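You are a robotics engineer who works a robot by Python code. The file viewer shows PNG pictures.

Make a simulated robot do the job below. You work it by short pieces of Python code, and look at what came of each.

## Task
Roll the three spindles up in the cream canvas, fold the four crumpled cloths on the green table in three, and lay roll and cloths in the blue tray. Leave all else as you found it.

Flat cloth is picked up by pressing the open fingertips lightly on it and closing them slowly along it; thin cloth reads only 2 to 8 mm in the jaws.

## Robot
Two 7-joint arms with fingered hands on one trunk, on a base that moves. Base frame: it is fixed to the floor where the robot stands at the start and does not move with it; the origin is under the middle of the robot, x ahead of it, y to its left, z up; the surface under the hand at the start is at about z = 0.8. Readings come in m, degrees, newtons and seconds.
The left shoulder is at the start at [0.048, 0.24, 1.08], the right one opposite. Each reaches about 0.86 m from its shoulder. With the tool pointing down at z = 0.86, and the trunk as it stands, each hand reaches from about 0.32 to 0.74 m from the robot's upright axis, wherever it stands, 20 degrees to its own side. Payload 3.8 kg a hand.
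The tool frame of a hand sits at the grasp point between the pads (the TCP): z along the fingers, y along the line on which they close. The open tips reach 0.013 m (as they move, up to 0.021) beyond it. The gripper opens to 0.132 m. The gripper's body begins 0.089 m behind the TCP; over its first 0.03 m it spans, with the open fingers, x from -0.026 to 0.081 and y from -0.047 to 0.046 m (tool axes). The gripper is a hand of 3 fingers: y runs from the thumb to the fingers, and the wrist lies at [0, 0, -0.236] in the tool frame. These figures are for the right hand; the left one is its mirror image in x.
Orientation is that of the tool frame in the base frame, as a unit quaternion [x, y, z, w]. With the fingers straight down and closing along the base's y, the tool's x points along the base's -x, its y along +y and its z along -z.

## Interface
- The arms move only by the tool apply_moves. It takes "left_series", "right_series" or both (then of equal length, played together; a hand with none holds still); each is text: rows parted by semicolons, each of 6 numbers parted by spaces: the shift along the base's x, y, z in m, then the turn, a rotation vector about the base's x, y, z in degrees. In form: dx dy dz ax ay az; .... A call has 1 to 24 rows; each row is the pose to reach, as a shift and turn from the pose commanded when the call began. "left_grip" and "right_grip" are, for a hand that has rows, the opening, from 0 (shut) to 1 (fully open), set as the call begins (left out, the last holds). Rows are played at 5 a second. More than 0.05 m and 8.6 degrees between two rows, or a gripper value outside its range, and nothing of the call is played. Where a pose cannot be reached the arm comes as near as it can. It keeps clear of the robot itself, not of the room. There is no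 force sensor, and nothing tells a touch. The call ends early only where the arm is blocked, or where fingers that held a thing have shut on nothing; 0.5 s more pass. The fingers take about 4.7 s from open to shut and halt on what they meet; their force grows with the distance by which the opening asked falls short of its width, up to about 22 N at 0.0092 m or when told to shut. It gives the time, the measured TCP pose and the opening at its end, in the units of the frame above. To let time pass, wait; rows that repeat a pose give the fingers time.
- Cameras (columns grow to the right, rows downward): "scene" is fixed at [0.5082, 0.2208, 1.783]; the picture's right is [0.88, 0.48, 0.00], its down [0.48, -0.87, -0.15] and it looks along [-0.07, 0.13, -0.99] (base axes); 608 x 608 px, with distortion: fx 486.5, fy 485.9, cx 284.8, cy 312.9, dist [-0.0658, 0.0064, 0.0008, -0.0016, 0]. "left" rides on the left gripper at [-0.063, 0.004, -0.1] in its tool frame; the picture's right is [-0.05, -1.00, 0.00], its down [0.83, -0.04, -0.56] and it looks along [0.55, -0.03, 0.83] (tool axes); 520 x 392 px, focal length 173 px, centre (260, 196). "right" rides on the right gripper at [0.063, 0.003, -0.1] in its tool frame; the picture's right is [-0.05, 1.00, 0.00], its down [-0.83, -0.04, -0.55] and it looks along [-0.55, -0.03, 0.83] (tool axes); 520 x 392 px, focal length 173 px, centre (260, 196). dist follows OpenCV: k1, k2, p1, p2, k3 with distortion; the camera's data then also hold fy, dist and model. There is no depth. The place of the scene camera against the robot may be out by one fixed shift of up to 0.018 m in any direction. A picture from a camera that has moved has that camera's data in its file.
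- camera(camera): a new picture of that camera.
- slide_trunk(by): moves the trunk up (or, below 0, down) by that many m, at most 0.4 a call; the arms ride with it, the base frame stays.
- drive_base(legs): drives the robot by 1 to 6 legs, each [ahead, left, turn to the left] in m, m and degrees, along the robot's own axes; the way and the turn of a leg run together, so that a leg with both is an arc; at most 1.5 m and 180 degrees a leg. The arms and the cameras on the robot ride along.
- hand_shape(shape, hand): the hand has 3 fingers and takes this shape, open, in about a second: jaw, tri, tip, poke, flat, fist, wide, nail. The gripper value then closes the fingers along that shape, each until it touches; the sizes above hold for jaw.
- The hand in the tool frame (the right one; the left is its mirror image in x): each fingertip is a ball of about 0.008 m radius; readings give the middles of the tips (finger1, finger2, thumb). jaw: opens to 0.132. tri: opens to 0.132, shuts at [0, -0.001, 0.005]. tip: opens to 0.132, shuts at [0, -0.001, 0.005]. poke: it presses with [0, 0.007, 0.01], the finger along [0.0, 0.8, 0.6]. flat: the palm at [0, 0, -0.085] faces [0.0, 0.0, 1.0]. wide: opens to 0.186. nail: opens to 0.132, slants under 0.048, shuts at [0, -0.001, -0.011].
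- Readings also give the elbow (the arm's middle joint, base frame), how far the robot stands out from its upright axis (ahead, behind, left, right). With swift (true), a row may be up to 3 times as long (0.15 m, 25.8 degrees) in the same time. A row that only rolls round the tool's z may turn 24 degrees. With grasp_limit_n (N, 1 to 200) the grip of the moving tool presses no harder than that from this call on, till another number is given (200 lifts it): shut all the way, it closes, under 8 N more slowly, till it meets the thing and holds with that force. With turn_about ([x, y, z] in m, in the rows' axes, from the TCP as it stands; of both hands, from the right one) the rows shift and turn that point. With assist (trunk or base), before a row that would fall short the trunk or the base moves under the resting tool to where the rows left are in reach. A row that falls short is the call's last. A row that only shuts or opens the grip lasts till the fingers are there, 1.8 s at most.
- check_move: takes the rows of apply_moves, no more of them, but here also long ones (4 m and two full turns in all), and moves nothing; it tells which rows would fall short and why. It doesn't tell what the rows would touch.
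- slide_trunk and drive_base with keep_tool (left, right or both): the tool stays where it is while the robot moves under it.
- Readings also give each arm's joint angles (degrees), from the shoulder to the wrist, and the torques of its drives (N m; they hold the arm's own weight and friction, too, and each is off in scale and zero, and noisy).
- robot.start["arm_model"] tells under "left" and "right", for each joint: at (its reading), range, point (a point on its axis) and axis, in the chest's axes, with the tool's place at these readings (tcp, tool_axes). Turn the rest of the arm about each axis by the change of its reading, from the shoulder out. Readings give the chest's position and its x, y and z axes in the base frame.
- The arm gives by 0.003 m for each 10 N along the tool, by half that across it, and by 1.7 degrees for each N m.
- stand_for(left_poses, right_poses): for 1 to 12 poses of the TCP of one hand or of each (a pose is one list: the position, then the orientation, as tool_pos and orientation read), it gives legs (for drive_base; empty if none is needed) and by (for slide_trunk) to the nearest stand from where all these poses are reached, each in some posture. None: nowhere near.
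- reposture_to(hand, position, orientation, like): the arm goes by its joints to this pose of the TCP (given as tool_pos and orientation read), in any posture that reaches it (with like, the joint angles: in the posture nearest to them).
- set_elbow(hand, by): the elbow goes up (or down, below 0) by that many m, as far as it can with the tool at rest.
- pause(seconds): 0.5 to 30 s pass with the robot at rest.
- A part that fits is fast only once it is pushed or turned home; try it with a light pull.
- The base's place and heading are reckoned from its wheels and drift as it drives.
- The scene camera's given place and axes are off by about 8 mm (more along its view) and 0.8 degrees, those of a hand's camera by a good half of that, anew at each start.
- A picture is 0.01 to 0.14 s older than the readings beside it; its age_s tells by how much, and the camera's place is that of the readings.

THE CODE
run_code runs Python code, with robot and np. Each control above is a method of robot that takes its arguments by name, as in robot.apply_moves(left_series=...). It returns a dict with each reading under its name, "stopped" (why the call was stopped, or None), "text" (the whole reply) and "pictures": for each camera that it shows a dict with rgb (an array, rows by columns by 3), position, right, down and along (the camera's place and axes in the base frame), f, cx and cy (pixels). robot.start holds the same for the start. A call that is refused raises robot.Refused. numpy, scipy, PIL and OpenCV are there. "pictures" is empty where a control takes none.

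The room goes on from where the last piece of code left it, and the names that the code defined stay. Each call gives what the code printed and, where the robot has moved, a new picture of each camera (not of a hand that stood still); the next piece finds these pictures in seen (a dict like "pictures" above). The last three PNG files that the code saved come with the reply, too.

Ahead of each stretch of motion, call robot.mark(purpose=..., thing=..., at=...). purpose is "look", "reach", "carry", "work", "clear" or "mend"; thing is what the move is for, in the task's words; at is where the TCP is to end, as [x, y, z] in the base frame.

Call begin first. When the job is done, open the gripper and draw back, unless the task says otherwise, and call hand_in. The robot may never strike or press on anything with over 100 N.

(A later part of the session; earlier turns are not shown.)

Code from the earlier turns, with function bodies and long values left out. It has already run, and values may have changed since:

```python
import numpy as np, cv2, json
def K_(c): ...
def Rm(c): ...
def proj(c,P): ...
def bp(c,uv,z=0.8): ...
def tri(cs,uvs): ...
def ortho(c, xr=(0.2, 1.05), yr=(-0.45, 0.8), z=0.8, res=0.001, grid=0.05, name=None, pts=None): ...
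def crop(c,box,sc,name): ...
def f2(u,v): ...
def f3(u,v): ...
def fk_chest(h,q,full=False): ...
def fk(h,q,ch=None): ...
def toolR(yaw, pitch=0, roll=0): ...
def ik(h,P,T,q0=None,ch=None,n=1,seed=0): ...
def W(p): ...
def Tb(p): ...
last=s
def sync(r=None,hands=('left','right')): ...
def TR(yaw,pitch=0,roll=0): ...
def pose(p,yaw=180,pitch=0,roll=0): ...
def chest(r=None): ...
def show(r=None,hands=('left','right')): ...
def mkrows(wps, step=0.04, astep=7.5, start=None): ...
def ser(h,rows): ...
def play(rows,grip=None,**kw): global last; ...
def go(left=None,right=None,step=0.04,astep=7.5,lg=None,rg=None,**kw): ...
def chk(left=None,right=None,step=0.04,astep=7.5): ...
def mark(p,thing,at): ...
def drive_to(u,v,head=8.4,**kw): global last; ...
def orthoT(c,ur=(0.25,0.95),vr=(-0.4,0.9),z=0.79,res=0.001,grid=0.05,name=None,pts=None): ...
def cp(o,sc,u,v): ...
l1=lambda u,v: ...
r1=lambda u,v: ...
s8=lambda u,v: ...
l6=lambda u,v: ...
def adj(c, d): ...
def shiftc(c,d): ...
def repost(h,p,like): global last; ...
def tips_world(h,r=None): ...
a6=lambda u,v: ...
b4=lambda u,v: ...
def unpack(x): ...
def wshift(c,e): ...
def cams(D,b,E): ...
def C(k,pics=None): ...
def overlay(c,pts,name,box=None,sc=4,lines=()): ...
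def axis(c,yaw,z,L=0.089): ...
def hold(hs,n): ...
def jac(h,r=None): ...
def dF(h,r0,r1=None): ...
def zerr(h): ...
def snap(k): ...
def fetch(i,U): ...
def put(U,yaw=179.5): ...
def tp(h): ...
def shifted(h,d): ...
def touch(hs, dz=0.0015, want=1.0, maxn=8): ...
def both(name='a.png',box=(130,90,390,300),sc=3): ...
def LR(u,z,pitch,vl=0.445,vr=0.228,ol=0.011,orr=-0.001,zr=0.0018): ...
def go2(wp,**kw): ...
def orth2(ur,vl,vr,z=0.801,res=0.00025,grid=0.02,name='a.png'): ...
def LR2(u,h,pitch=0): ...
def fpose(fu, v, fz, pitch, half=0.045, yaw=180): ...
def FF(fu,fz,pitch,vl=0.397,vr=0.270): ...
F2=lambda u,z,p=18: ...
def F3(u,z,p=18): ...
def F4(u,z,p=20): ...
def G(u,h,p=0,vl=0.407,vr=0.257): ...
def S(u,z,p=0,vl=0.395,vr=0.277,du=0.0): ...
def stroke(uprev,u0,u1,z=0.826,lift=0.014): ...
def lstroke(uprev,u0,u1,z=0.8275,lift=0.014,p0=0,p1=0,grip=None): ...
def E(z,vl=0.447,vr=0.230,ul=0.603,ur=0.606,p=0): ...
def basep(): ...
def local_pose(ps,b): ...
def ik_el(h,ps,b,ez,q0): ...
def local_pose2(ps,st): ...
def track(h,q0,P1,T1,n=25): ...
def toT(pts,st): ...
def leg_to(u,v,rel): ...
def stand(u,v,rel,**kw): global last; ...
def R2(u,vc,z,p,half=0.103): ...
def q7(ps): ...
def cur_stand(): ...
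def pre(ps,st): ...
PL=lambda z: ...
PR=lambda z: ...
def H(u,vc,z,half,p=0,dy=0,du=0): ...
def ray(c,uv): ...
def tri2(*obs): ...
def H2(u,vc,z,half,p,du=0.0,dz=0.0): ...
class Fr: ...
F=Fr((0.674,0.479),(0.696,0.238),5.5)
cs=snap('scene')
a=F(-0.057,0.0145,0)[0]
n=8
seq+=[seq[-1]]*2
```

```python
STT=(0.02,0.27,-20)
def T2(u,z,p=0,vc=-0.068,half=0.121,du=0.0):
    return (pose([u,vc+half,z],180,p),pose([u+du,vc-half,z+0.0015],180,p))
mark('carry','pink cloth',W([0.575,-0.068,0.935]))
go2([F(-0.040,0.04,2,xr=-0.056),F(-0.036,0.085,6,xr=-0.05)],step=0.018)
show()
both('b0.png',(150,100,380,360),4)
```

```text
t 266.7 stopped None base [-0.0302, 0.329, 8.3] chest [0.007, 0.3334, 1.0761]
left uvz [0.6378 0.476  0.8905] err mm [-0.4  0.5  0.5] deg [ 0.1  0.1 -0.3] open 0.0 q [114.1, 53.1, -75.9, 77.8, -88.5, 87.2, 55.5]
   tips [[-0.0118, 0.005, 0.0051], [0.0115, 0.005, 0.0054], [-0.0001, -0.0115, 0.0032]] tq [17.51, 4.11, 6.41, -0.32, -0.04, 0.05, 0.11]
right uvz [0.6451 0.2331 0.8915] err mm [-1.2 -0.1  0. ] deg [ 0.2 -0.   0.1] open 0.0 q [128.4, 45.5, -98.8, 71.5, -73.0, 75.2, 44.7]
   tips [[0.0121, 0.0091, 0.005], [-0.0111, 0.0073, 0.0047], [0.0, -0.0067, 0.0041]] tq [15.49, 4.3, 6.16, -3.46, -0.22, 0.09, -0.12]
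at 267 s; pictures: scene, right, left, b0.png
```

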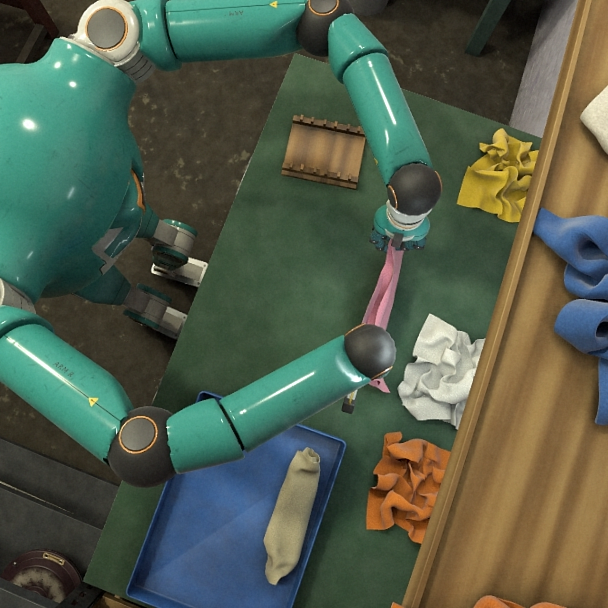

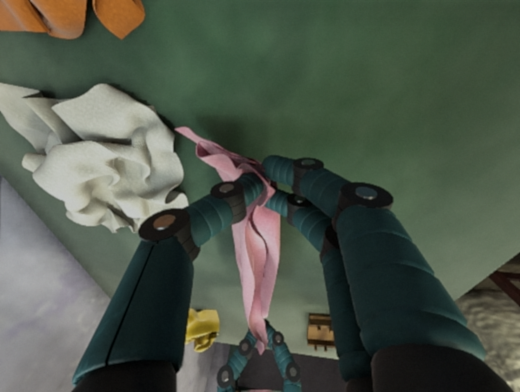

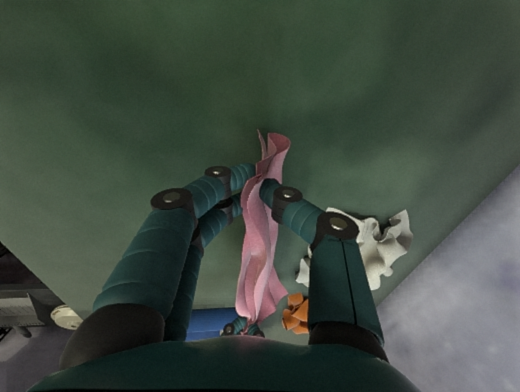

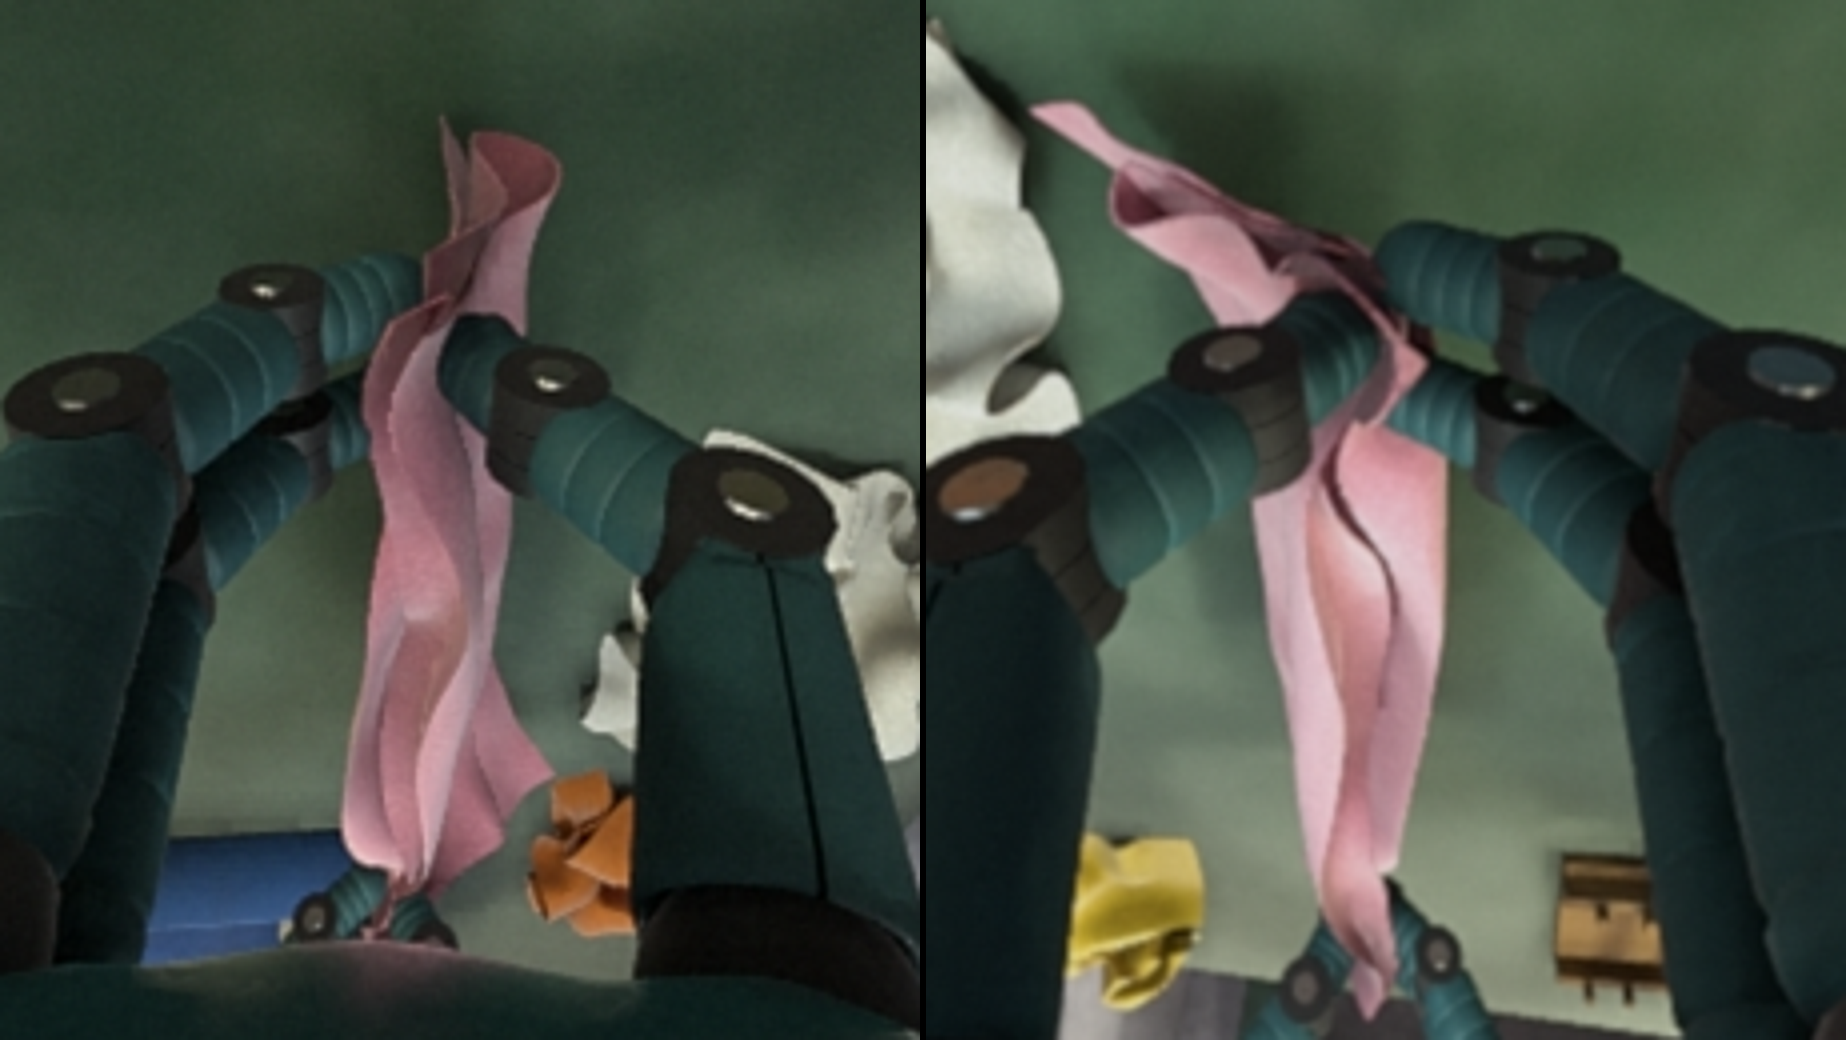

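```python
a,b=T2(0.565,0.938,12)
go2([(pre(a,STT),pre(b,STT))],step=0.03,astep=6)
r=stand(*STT)
show(); print(np.round(Tb(last['right_elbow']),3))
cs=snap('scene')
orthoT(cs,(0.35,0.75),(-0.33,0.15),0.844,0.0005,0.02,'s.png')
```

```text
t 270.9 stopped None base [-0.0205, 0.2674, -12.1] chest [0.0192, 0.2596, 1.0771]
left uvz [0.5654 0.0462 0.9384] err mm [0. 0. 0.] deg [0. 0. 0.] open 0.0 q [125.4, 32.2, -77.8, 72.5, -90.9, 92.1, 87.1]
   tips [[-0.0118, 0.005, 0.0051], [0.0115, 0.005, 0.0054], [-0.0001, -0.0115, 0.0032]] tq [17.33, 4.97, 5.99, -0.91, -0.2, 0.08, 0.04]
right uvz [ 0.5627 -0.196   0.9397] err mm [0. 0. 0.] deg [0. 0. 0.] open 0.0 q [125.6, 62.7, -94.3, 68.8, -73.5, 75.5, 11.8]
   tips [[0.0121, 0.0091, 0.005], [-0.0111, 0.0073, 0.0047], [-0.0001, -0.0053, 0.0043]] tq [14.98, 3.45, 6.1, -3.43, -0.27, -0.18, -0.1]
[ 0.216 -0.223  1.175]
at 271 s; pictures: scene, right, left, s.png
```

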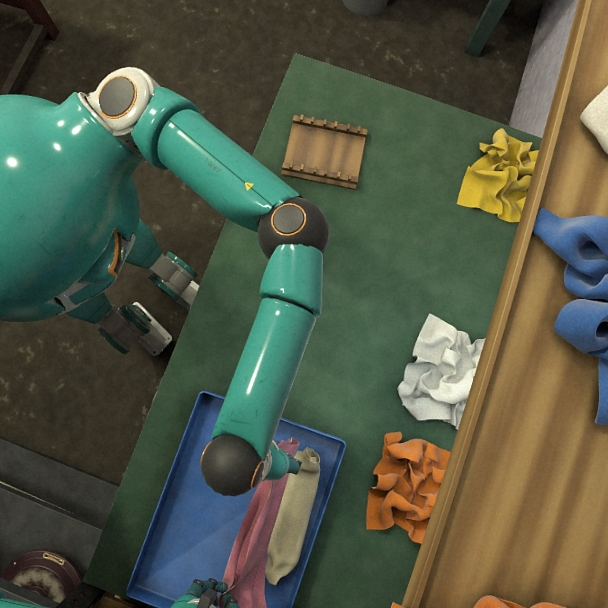

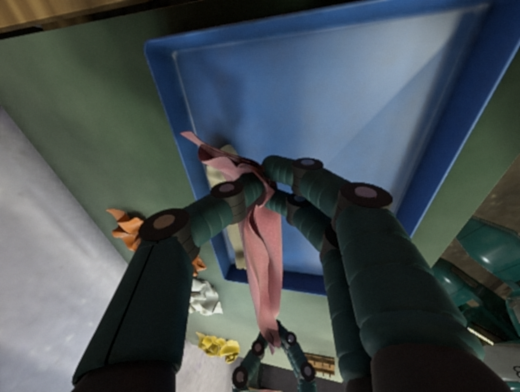

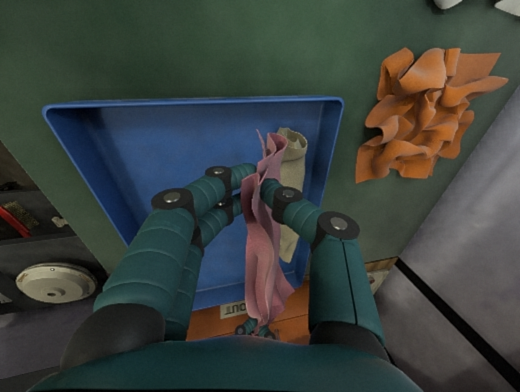

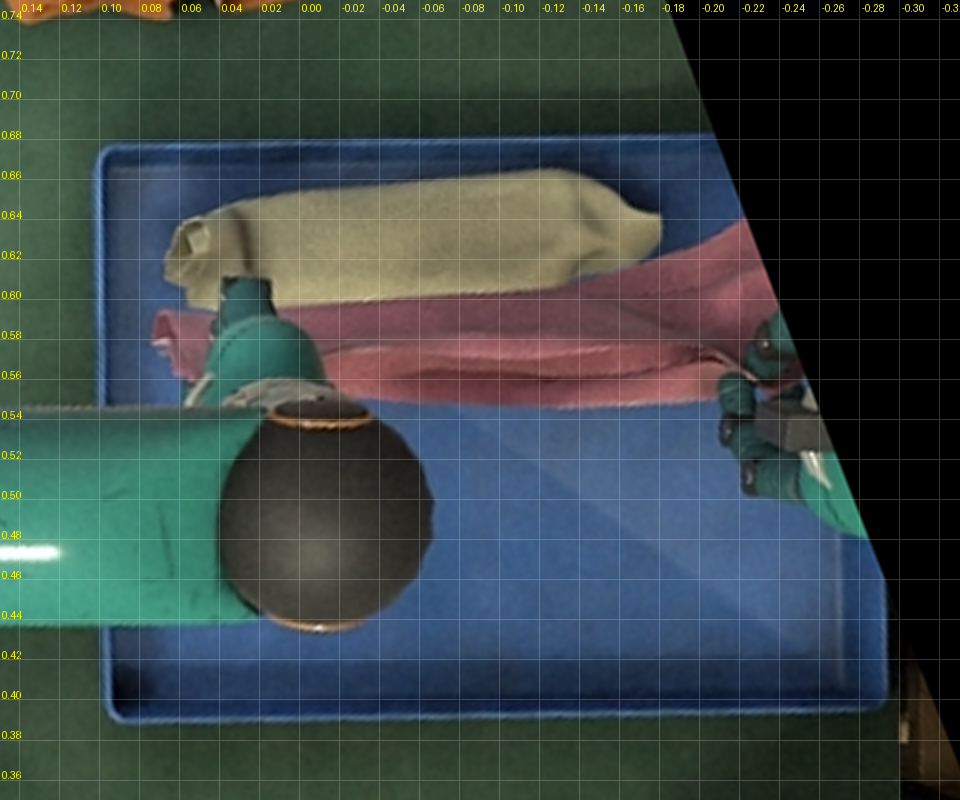

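```python
mark('carry','pink cloth',W([0.52,-0.072,0.82]))
go2([T2(0.560,0.885,10,-0.072),T2(0.542,0.852,6,-0.072),T2(0.524,0.828,1,-0.072),T2(0.519,0.819,0,-0.072)],step=0.014)
show(); print(zerr('left'),zerr('right'),np.round(Tb(last['right_elbow']),3))
both('b0.png',(130,100,400,360),3)
cs=snap('scene')
orthoT(cs,(0.42,0.70),(-0.28,0.12),0.808,0.0004,0.02,'s.png')
```

```text
t 273.7 stopped None base [-0.0205, 0.2673, -12.1] chest [0.0192, 0.2599, 1.0772]
left uvz [0.519  0.0488 0.8201] err mm [-0.  -0.2  1.1] deg [ 0. -0.  0.] open 0.0 q [113.5, 29.9, -78.6, 74.4, -89.3, 85.5, 89.5]
   tips [[-0.0118, 0.005, 0.0051], [0.0115, 0.005, 0.0054], [-0.0001, -0.0115, 0.0032]] tq [15.72, 3.3, 5.31, 0.0, 0.03, 0.04, 0.01]
right uvz [ 0.519  -0.1927  0.8214] err mm [0.  0.3 0.9] deg [-0.2 -0.1  0. ] open 0.0 q [116.0, 59.4, -97.2, 69.7, -74.4, 75.0, 12.0]
   tips [[0.0121, 0.0091, 0.005], [-0.0111, 0.0073, 0.0047], [0.0009, -0.0075, 0.0031]] tq [13.64, 4.76, 5.33, -2.63, -0.17, 0.31, -0.12]
1.0999999999999899 0.9000000000000119 [ 0.23  -0.224  1.126]
at 274 s; pictures: scene, right, left, b0.png, s.png
```

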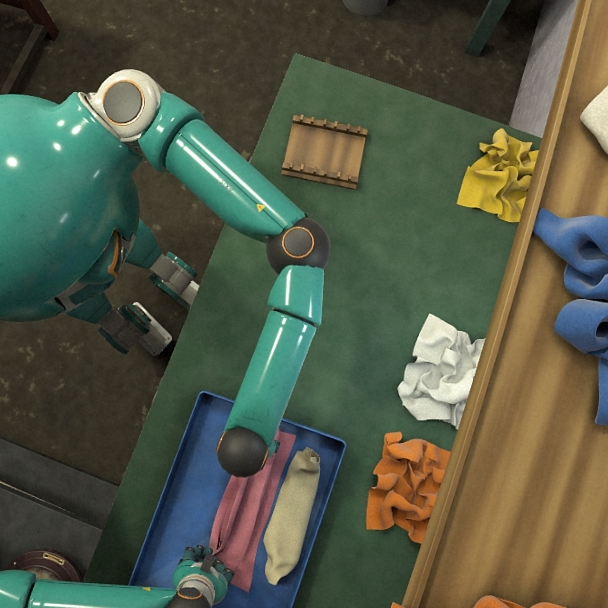

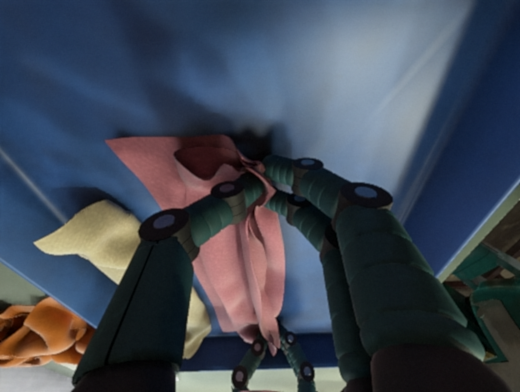

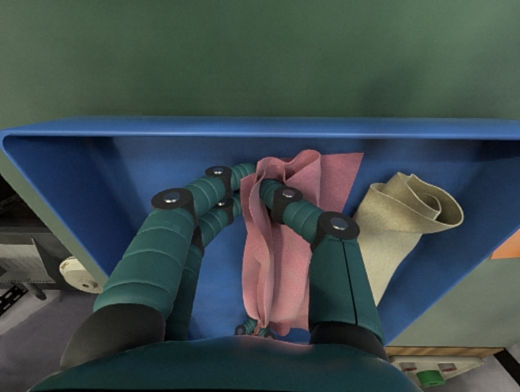

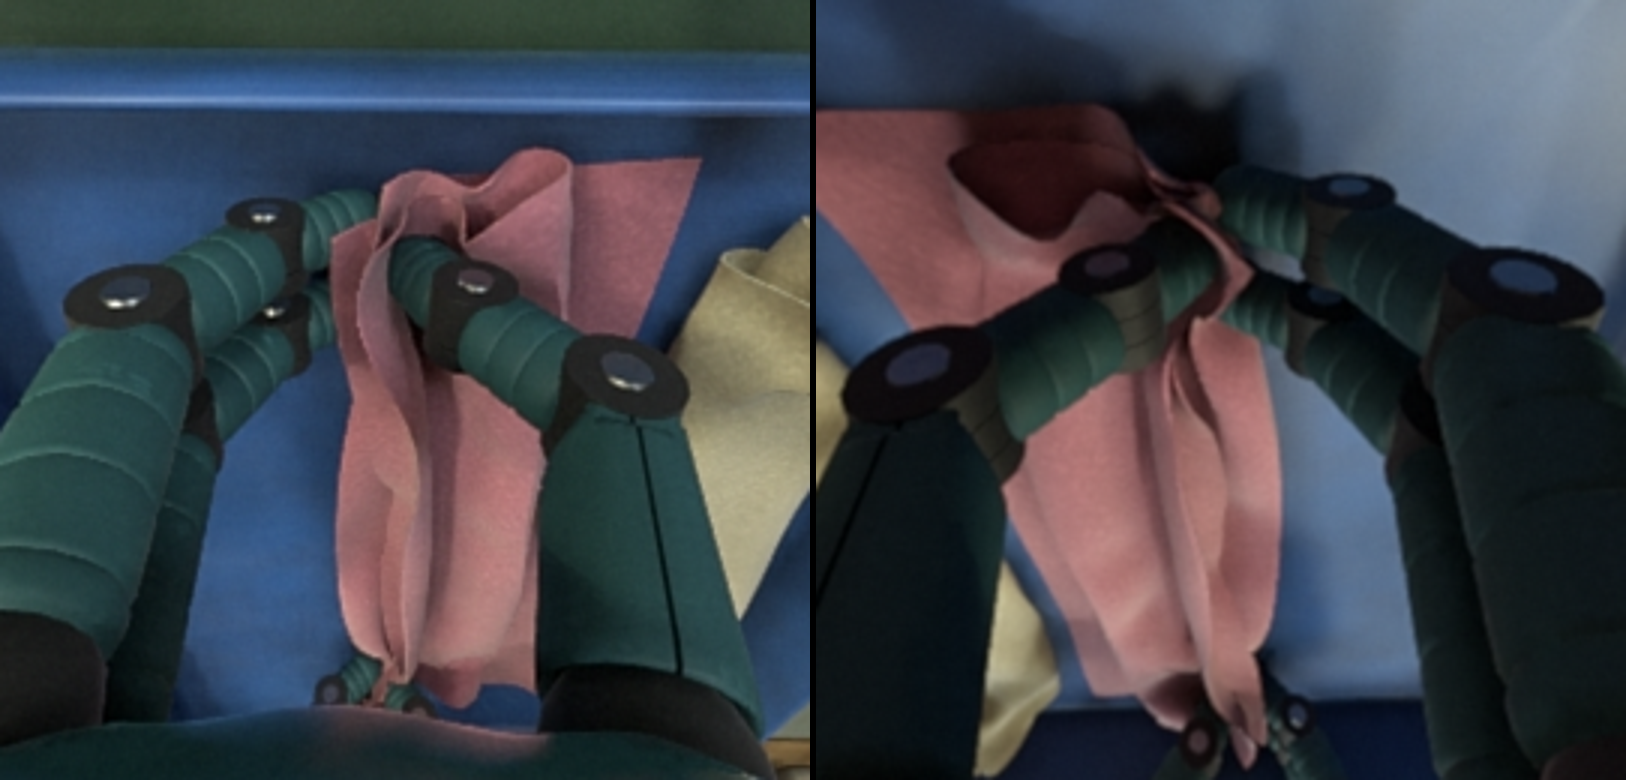

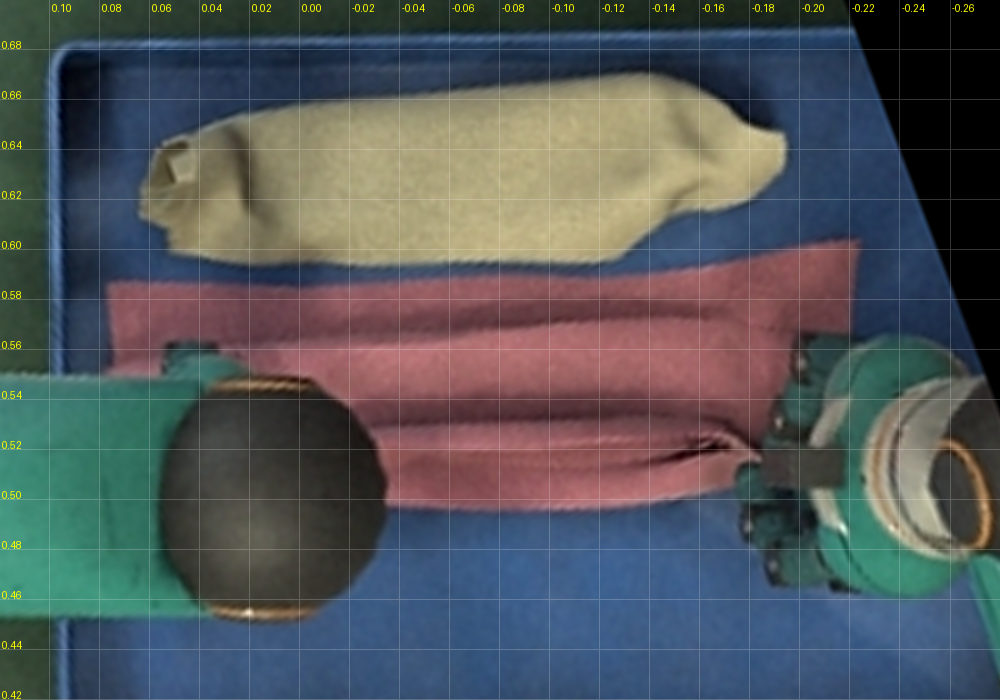

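```python
mark('clear','pink cloth',W([0.52,-0.072,0.82]))
seq=[T2(0.519-0.004*(i+1)/8,0.8185,0,-0.072) for i in range(8)]
play({'left':[a for a,b in seq],'right':[b for a,b in seq]},{'left':0.3,'right':0.3})
show(); print(zerr('left'),zerr('right'))
both('b0.png',(130,100,400,360),3)
```

```text
t 276.4 stopped None base [-0.0205, 0.2673, -12.1] chest [0.0192, 0.2599, 1.0771]
left uvz [0.5154 0.0487 0.8191] err mm [ 0.4 -0.3  0.6] deg [0. 0. 0.] open 0.04 q [113.4, 29.9, -78.7, 75.2, -89.4, 85.5, 90.2]
   tips [[-0.0119, 0.028, 0.0051], [0.012, 0.0273, 0.0046], [0.0001, -0.028, 0.0045]] tq [17.53, 3.76, 6.19, -0.08, 0.02, 0.0, 0.05]
right uvz [ 0.5151 -0.1927  0.8214] err mm [0.1 0.3 1.4] deg [-0.2 -0.3  0. ] open 0.0389 q [116.0, 60.3, -97.2, 71.3, -74.7, 74.7, 12.6]
   tips [[0.0118, 0.0286, 0.0049], [-0.0118, 0.028, 0.005], [-0.0005, -0.0283, 0.0031]] tq [13.53, 4.73, 5.2, -2.13, -0.16, 0.31, -0.08]
0.6000000000000449 1.4000000000000679
at 276 s; pictures: scene, right, left, b0.png
```

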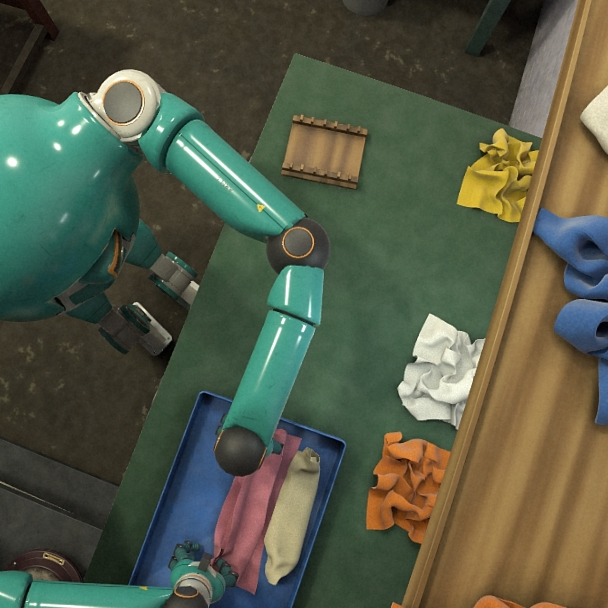

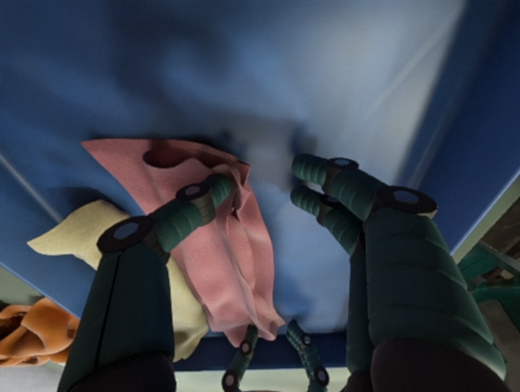

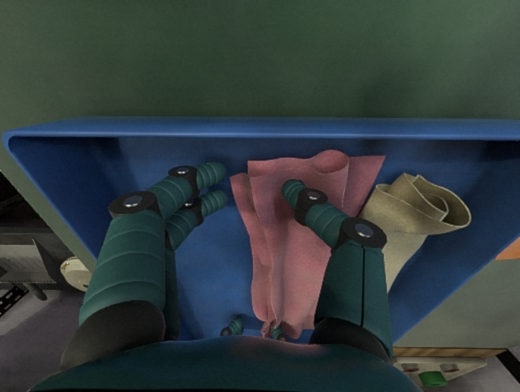

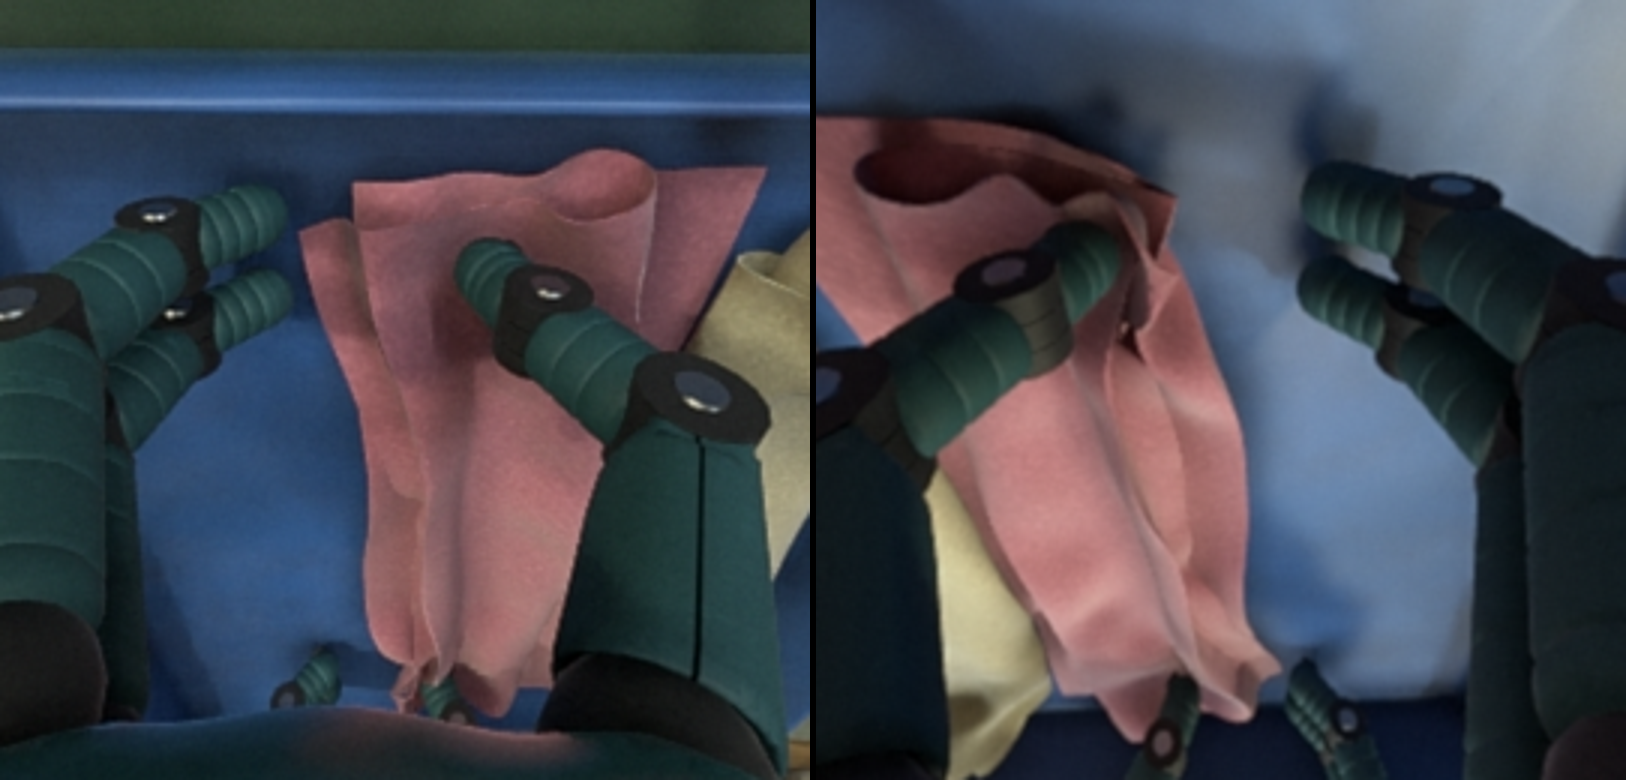

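```python
go2([T2(0.517,0.835,0,-0.072,0.123),T2(0.512,0.865,0,-0.072,0.127),T2(0.505,0.895,0,-0.07,0.127)],step=0.016)
show()
both('b0.png',(110,100,410,370),3)
cs=snap('scene')
orthoT(cs,(0.42,0.70),(-0.28,0.12),0.808,0.0004,0.02,'s.png')
orth2((0.47,0.64),(-0.03,0.10),(-0.24,-0.11),0.808,0.00022,0.01,'o.png')
```

```text
t 277.8 stopped None base [-0.0205, 0.2673, -12.1] chest [0.0183, 0.26, 1.0807]
left uvz [0.5047 0.0576 0.8945] err mm [-0.3  0.6 -0.5] deg [-0.1  0.1  0. ] open 0.04 q [118.5, 33.3, -75.1, 79.3, -84.6, 91.3, 92.4]
   tips [[-0.0119, 0.028, 0.0051], [0.012, 0.0273, 0.0046], [0.0001, -0.028, 0.0045]] tq [17.33, 3.91, 6.2, -0.68, 0.11, 0.11, 0.01]
right uvz [ 0.5051 -0.1968  0.8971] err mm [0.1 0.2 0.6] deg [-0.2 -0.1  0.1] open 0.0407 q [122.0, 64.0, -95.8, 73.1, -72.4, 82.0, 12.2]
   tips [[0.0118, 0.0286, 0.0049], [-0.0118, 0.028, 0.005], [-0.0004, -0.0288, 0.0043]] tq [14.44, 2.39, 6.16, -3.3, -0.11, 0.18, -0.13]
at 278 s; pictures: scene, right, left, b0.png, s.png, o.png
```

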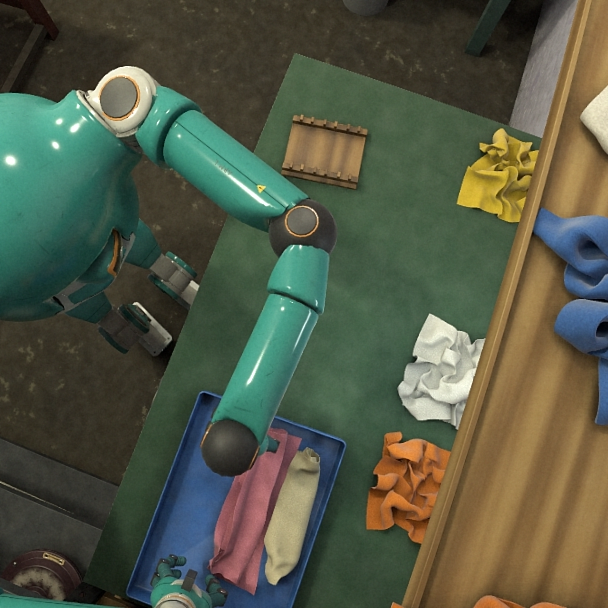

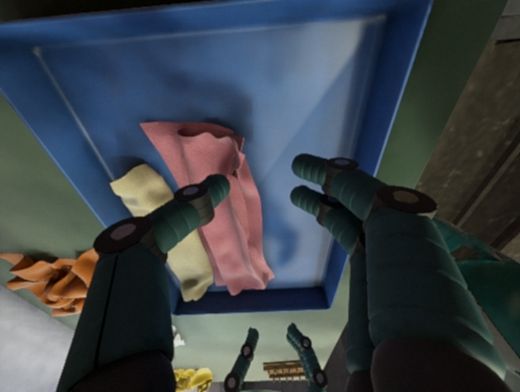

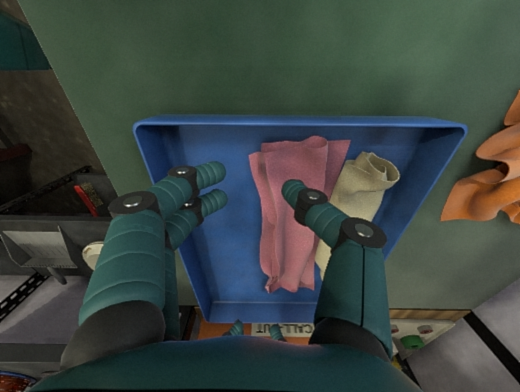

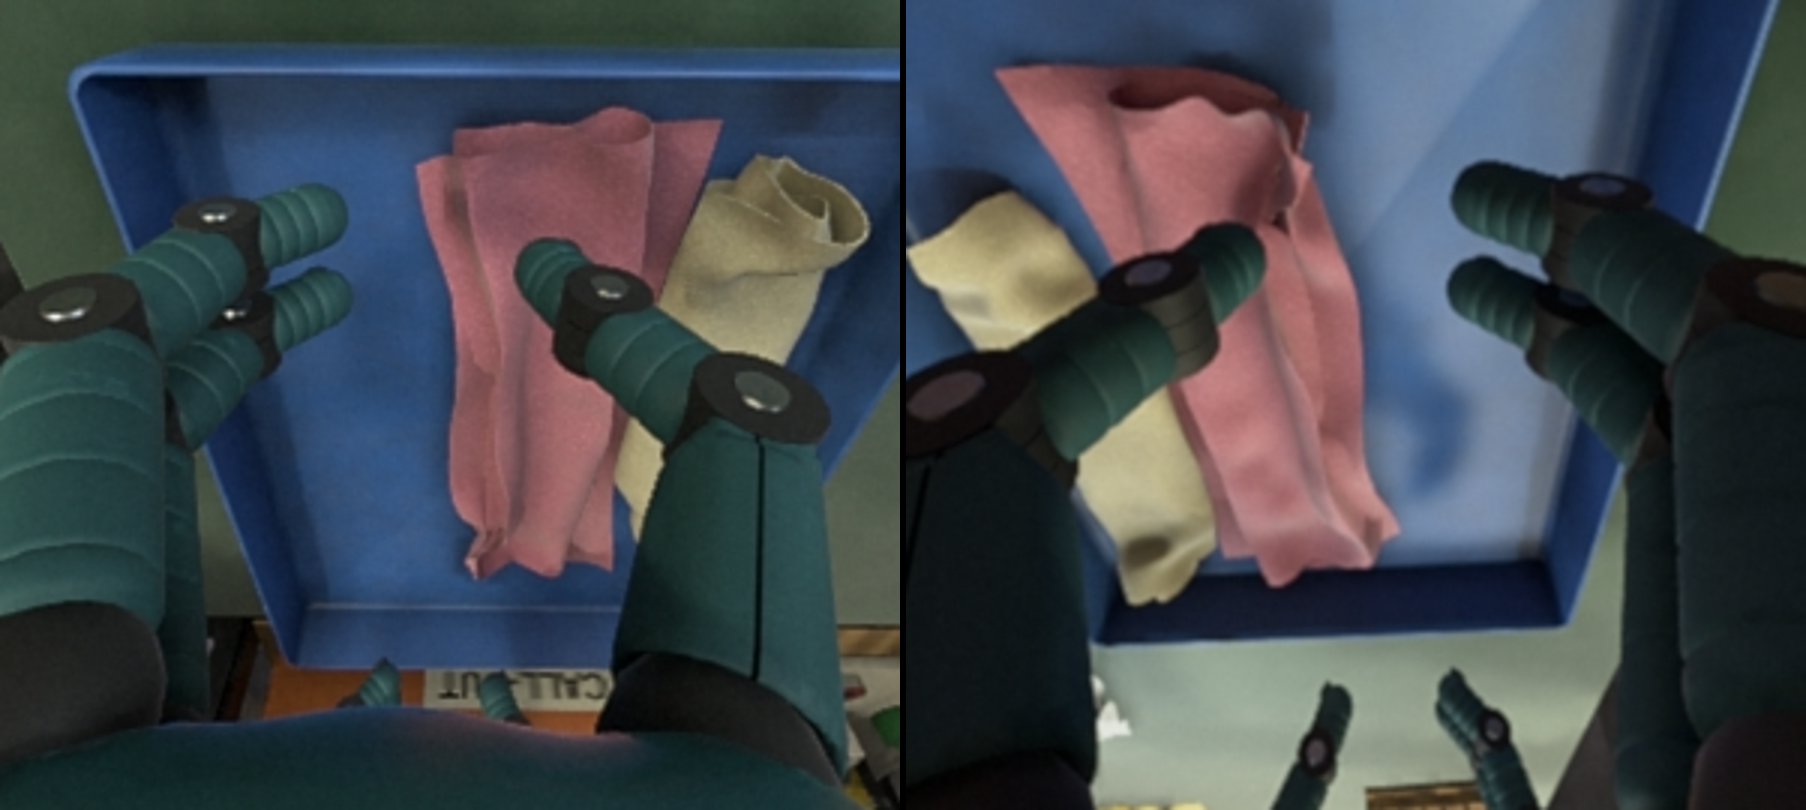

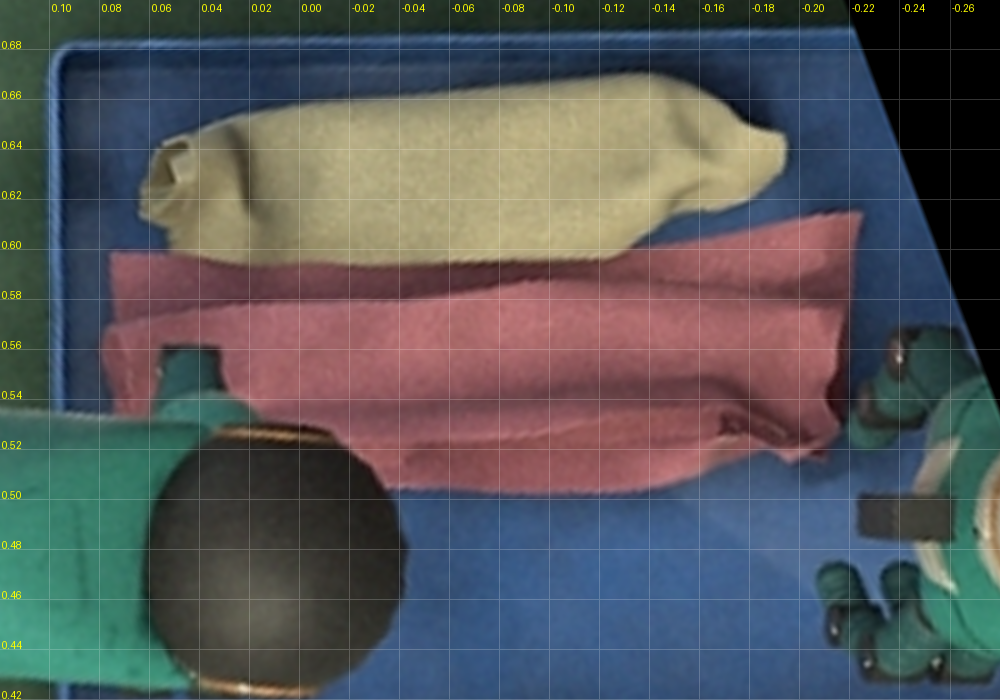

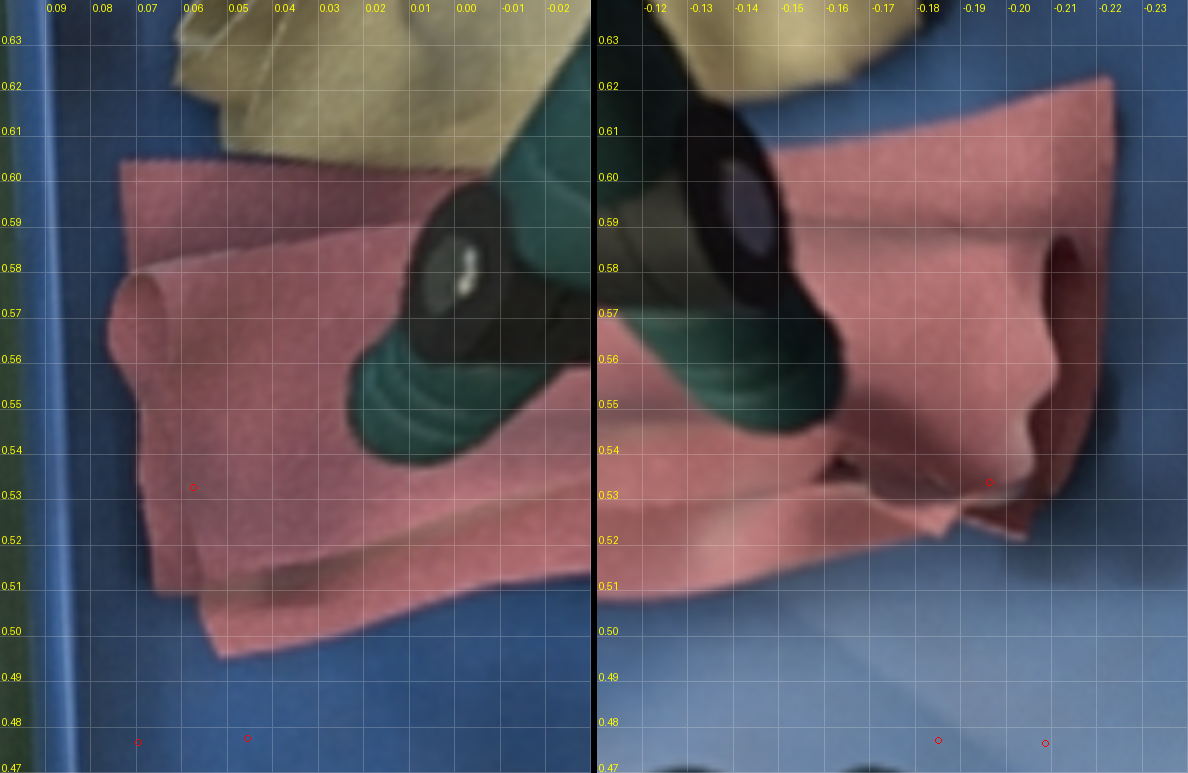

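```python
mark('mend','pink cloth',W([0.53,-0.187,0.825]))
def RP(u,z,p=0,v=-0.187,y=180): return pose([u,v,z+0.0015],y,p)
def LP(u,z,p=0,v=0.040,y=180): return pose([u,v,z],y,p)
go2([(LP(0.510,0.865),RP(0.553,0.865,6)),(LP(0.515,0.845),RP(0.575,0.838,10)),(LP(0.516,0.838),RP(0.575,0.8235,10))],step=0.016,lg=0.15)
print(zerr('right'))
go(right=[RP(0.530,0.823,10)],step=0.007)
print(zerr('right'))
show()
both('b0.png',(130,100,400,360),3)
orth2((0.46,0.63),(-0.03,0.10),(-0.24,-0.11),0.808,0.00022,0.01,'o.png')
```

```text
0.600000000000156
1.6000000000000458
t 281.7 stopped None base [-0.0205, 0.2673, -12.1] chest [0.0192, 0.2599, 1.0781]
left uvz [0.5156 0.0398 0.8386] err mm [-0.4 -0.2  0.6] deg [-0.1 -0.1  0. ] open 0.0189 q [115.0, 28.7, -77.7, 73.0, -88.3, 87.1, 89.5]
   tips [[-0.0124, 0.0185, 0.0051], [0.0121, 0.0184, 0.0055], [-0.0002, -0.0194, 0.0038]] tq [16.86, 4.06, 6.02, -0.31, 0.02, -0.03, 0.04]
right uvz [ 0.5301 -0.1867  0.8261] err mm [0.1 0.3 1.6] deg [ 0.2  0.1 -0.2] open 0.0407 q [116.3, 64.6, -97.8, 79.4, -78.4, 64.1, 17.5]
   tips [[0.0124, 0.0291, 0.0052], [-0.0118, 0.028, 0.005], [-0.0004, -0.0288, 0.0043]] tq [12.13, 3.81, 5.56, -2.58, -0.16, 0.24, -0.2]
at 282 s; pictures: scene, right, left, b0.png, o.png
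```

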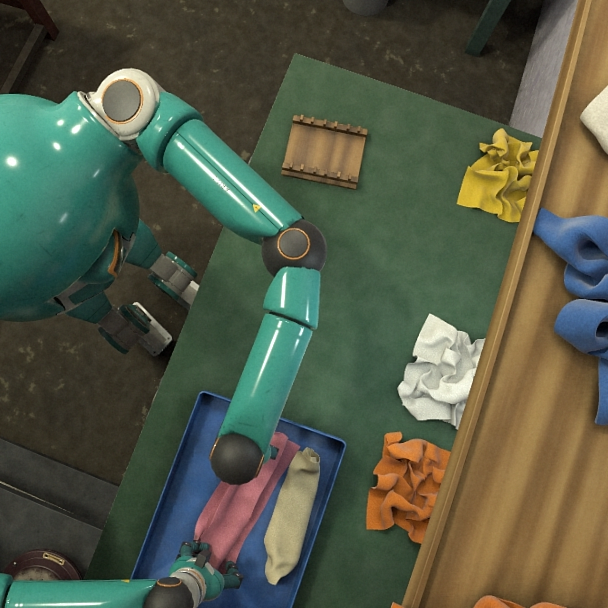

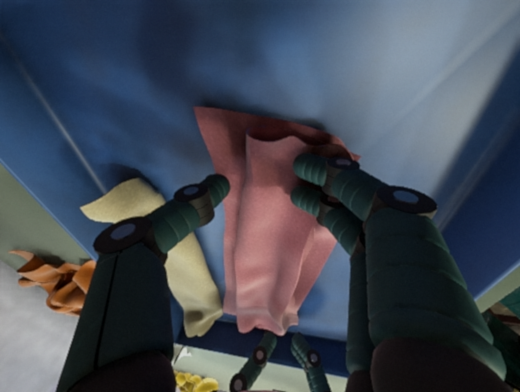

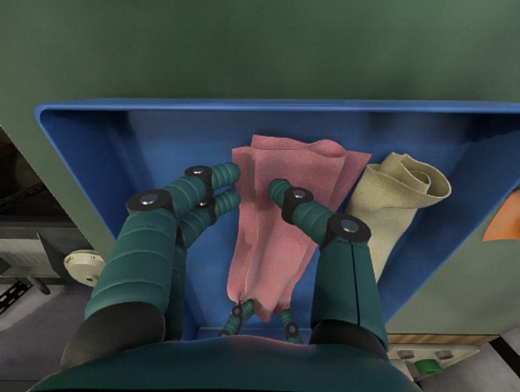

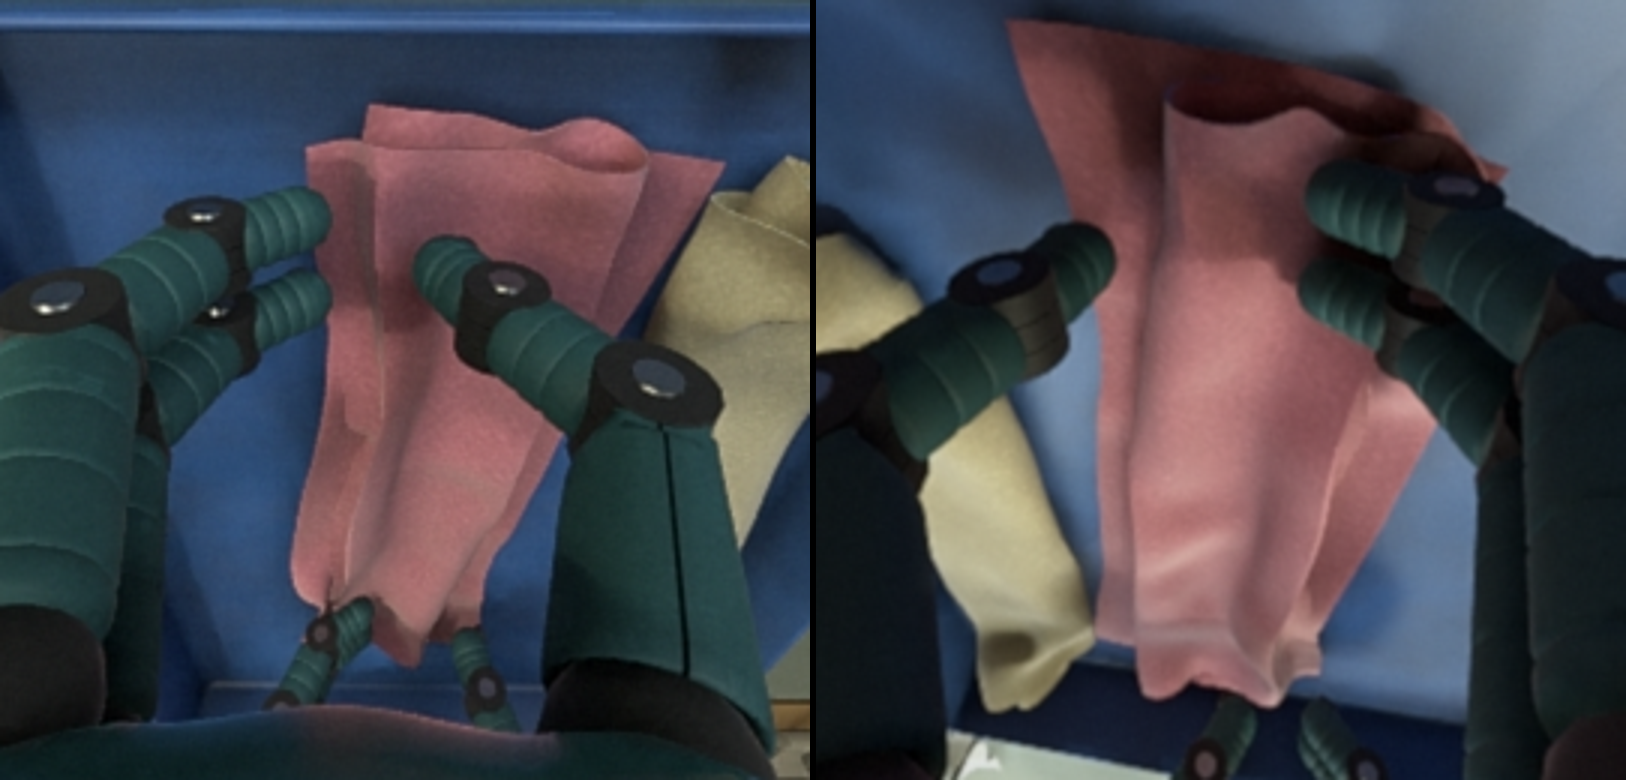

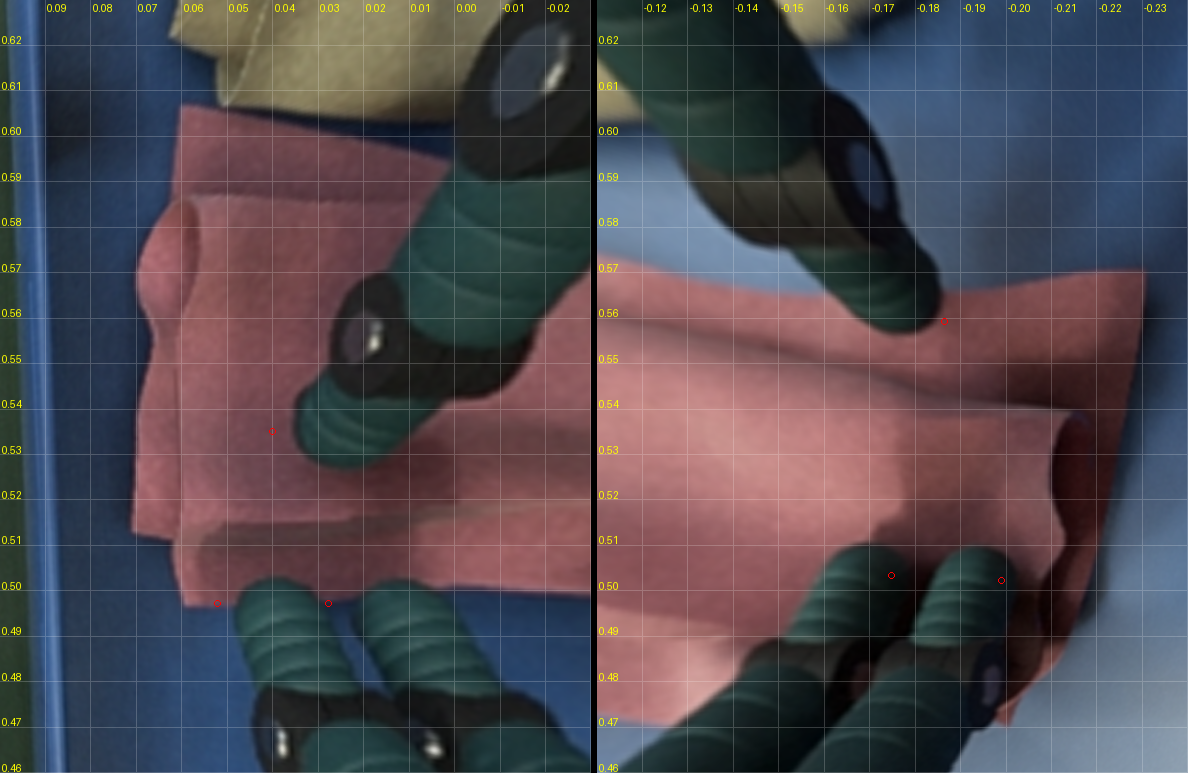

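```python
go2([(LP(0.520,0.830,4),RP(0.522,0.84,6)),(LP(0.5205,0.8205,8),RP(0.505,0.858,0))],step=0.01)
print(zerr('left'))
go(left=[LP(0.486,0.8195,8)],step=0.007)
print(zerr('left'))
show()
both('b0.png',(130,100,400,360),3)
orth2((0.43,0.62),(-0.03,0.10),(-0.24,-0.11),0.808,0.00022,0.01,'o.png')
```

```text
0.7000000000000339
1.1999999999999789
t 284.6 stopped None base [-0.0205, 0.2673, -12.1] chest [0.0192, 0.2598, 1.0782]
left uvz [0.4861 0.04   0.8207] err mm [0.1 0.  1.2] deg [-0.1  0.2 -0. ] open 0.0196 q [115.2, 28.5, -81.2, 84.6, -96.1, 84.9, 102.1]
   tips [[-0.0112, 0.0174, 0.005], [0.0118, 0.0173, 0.0056], [-0.0002, -0.0194, 0.0038]] tq [15.24, 3.37, 5.45, 0.1, 0.24, -0.03, 0.03]
right uvz [ 0.5048 -0.1868  0.8598] err mm [-0.2  0.2  0.3] deg [0.1 0.2 0. ] open 0.0407 q [120.0, 62.8, -97.5, 74.7, -72.9, 78.1, 14.1]
   tips [[0.012, 0.0276, 0.0053], [-0.0118, 0.028, 0.005], [-0.0004, -0.0288, 0.0043]] tq [14.77, 3.64, 6.33, -2.74, -0.21, 0.03, -0.08]
at 285 s; pictures: scene, right, left, b0.png, o.png
```

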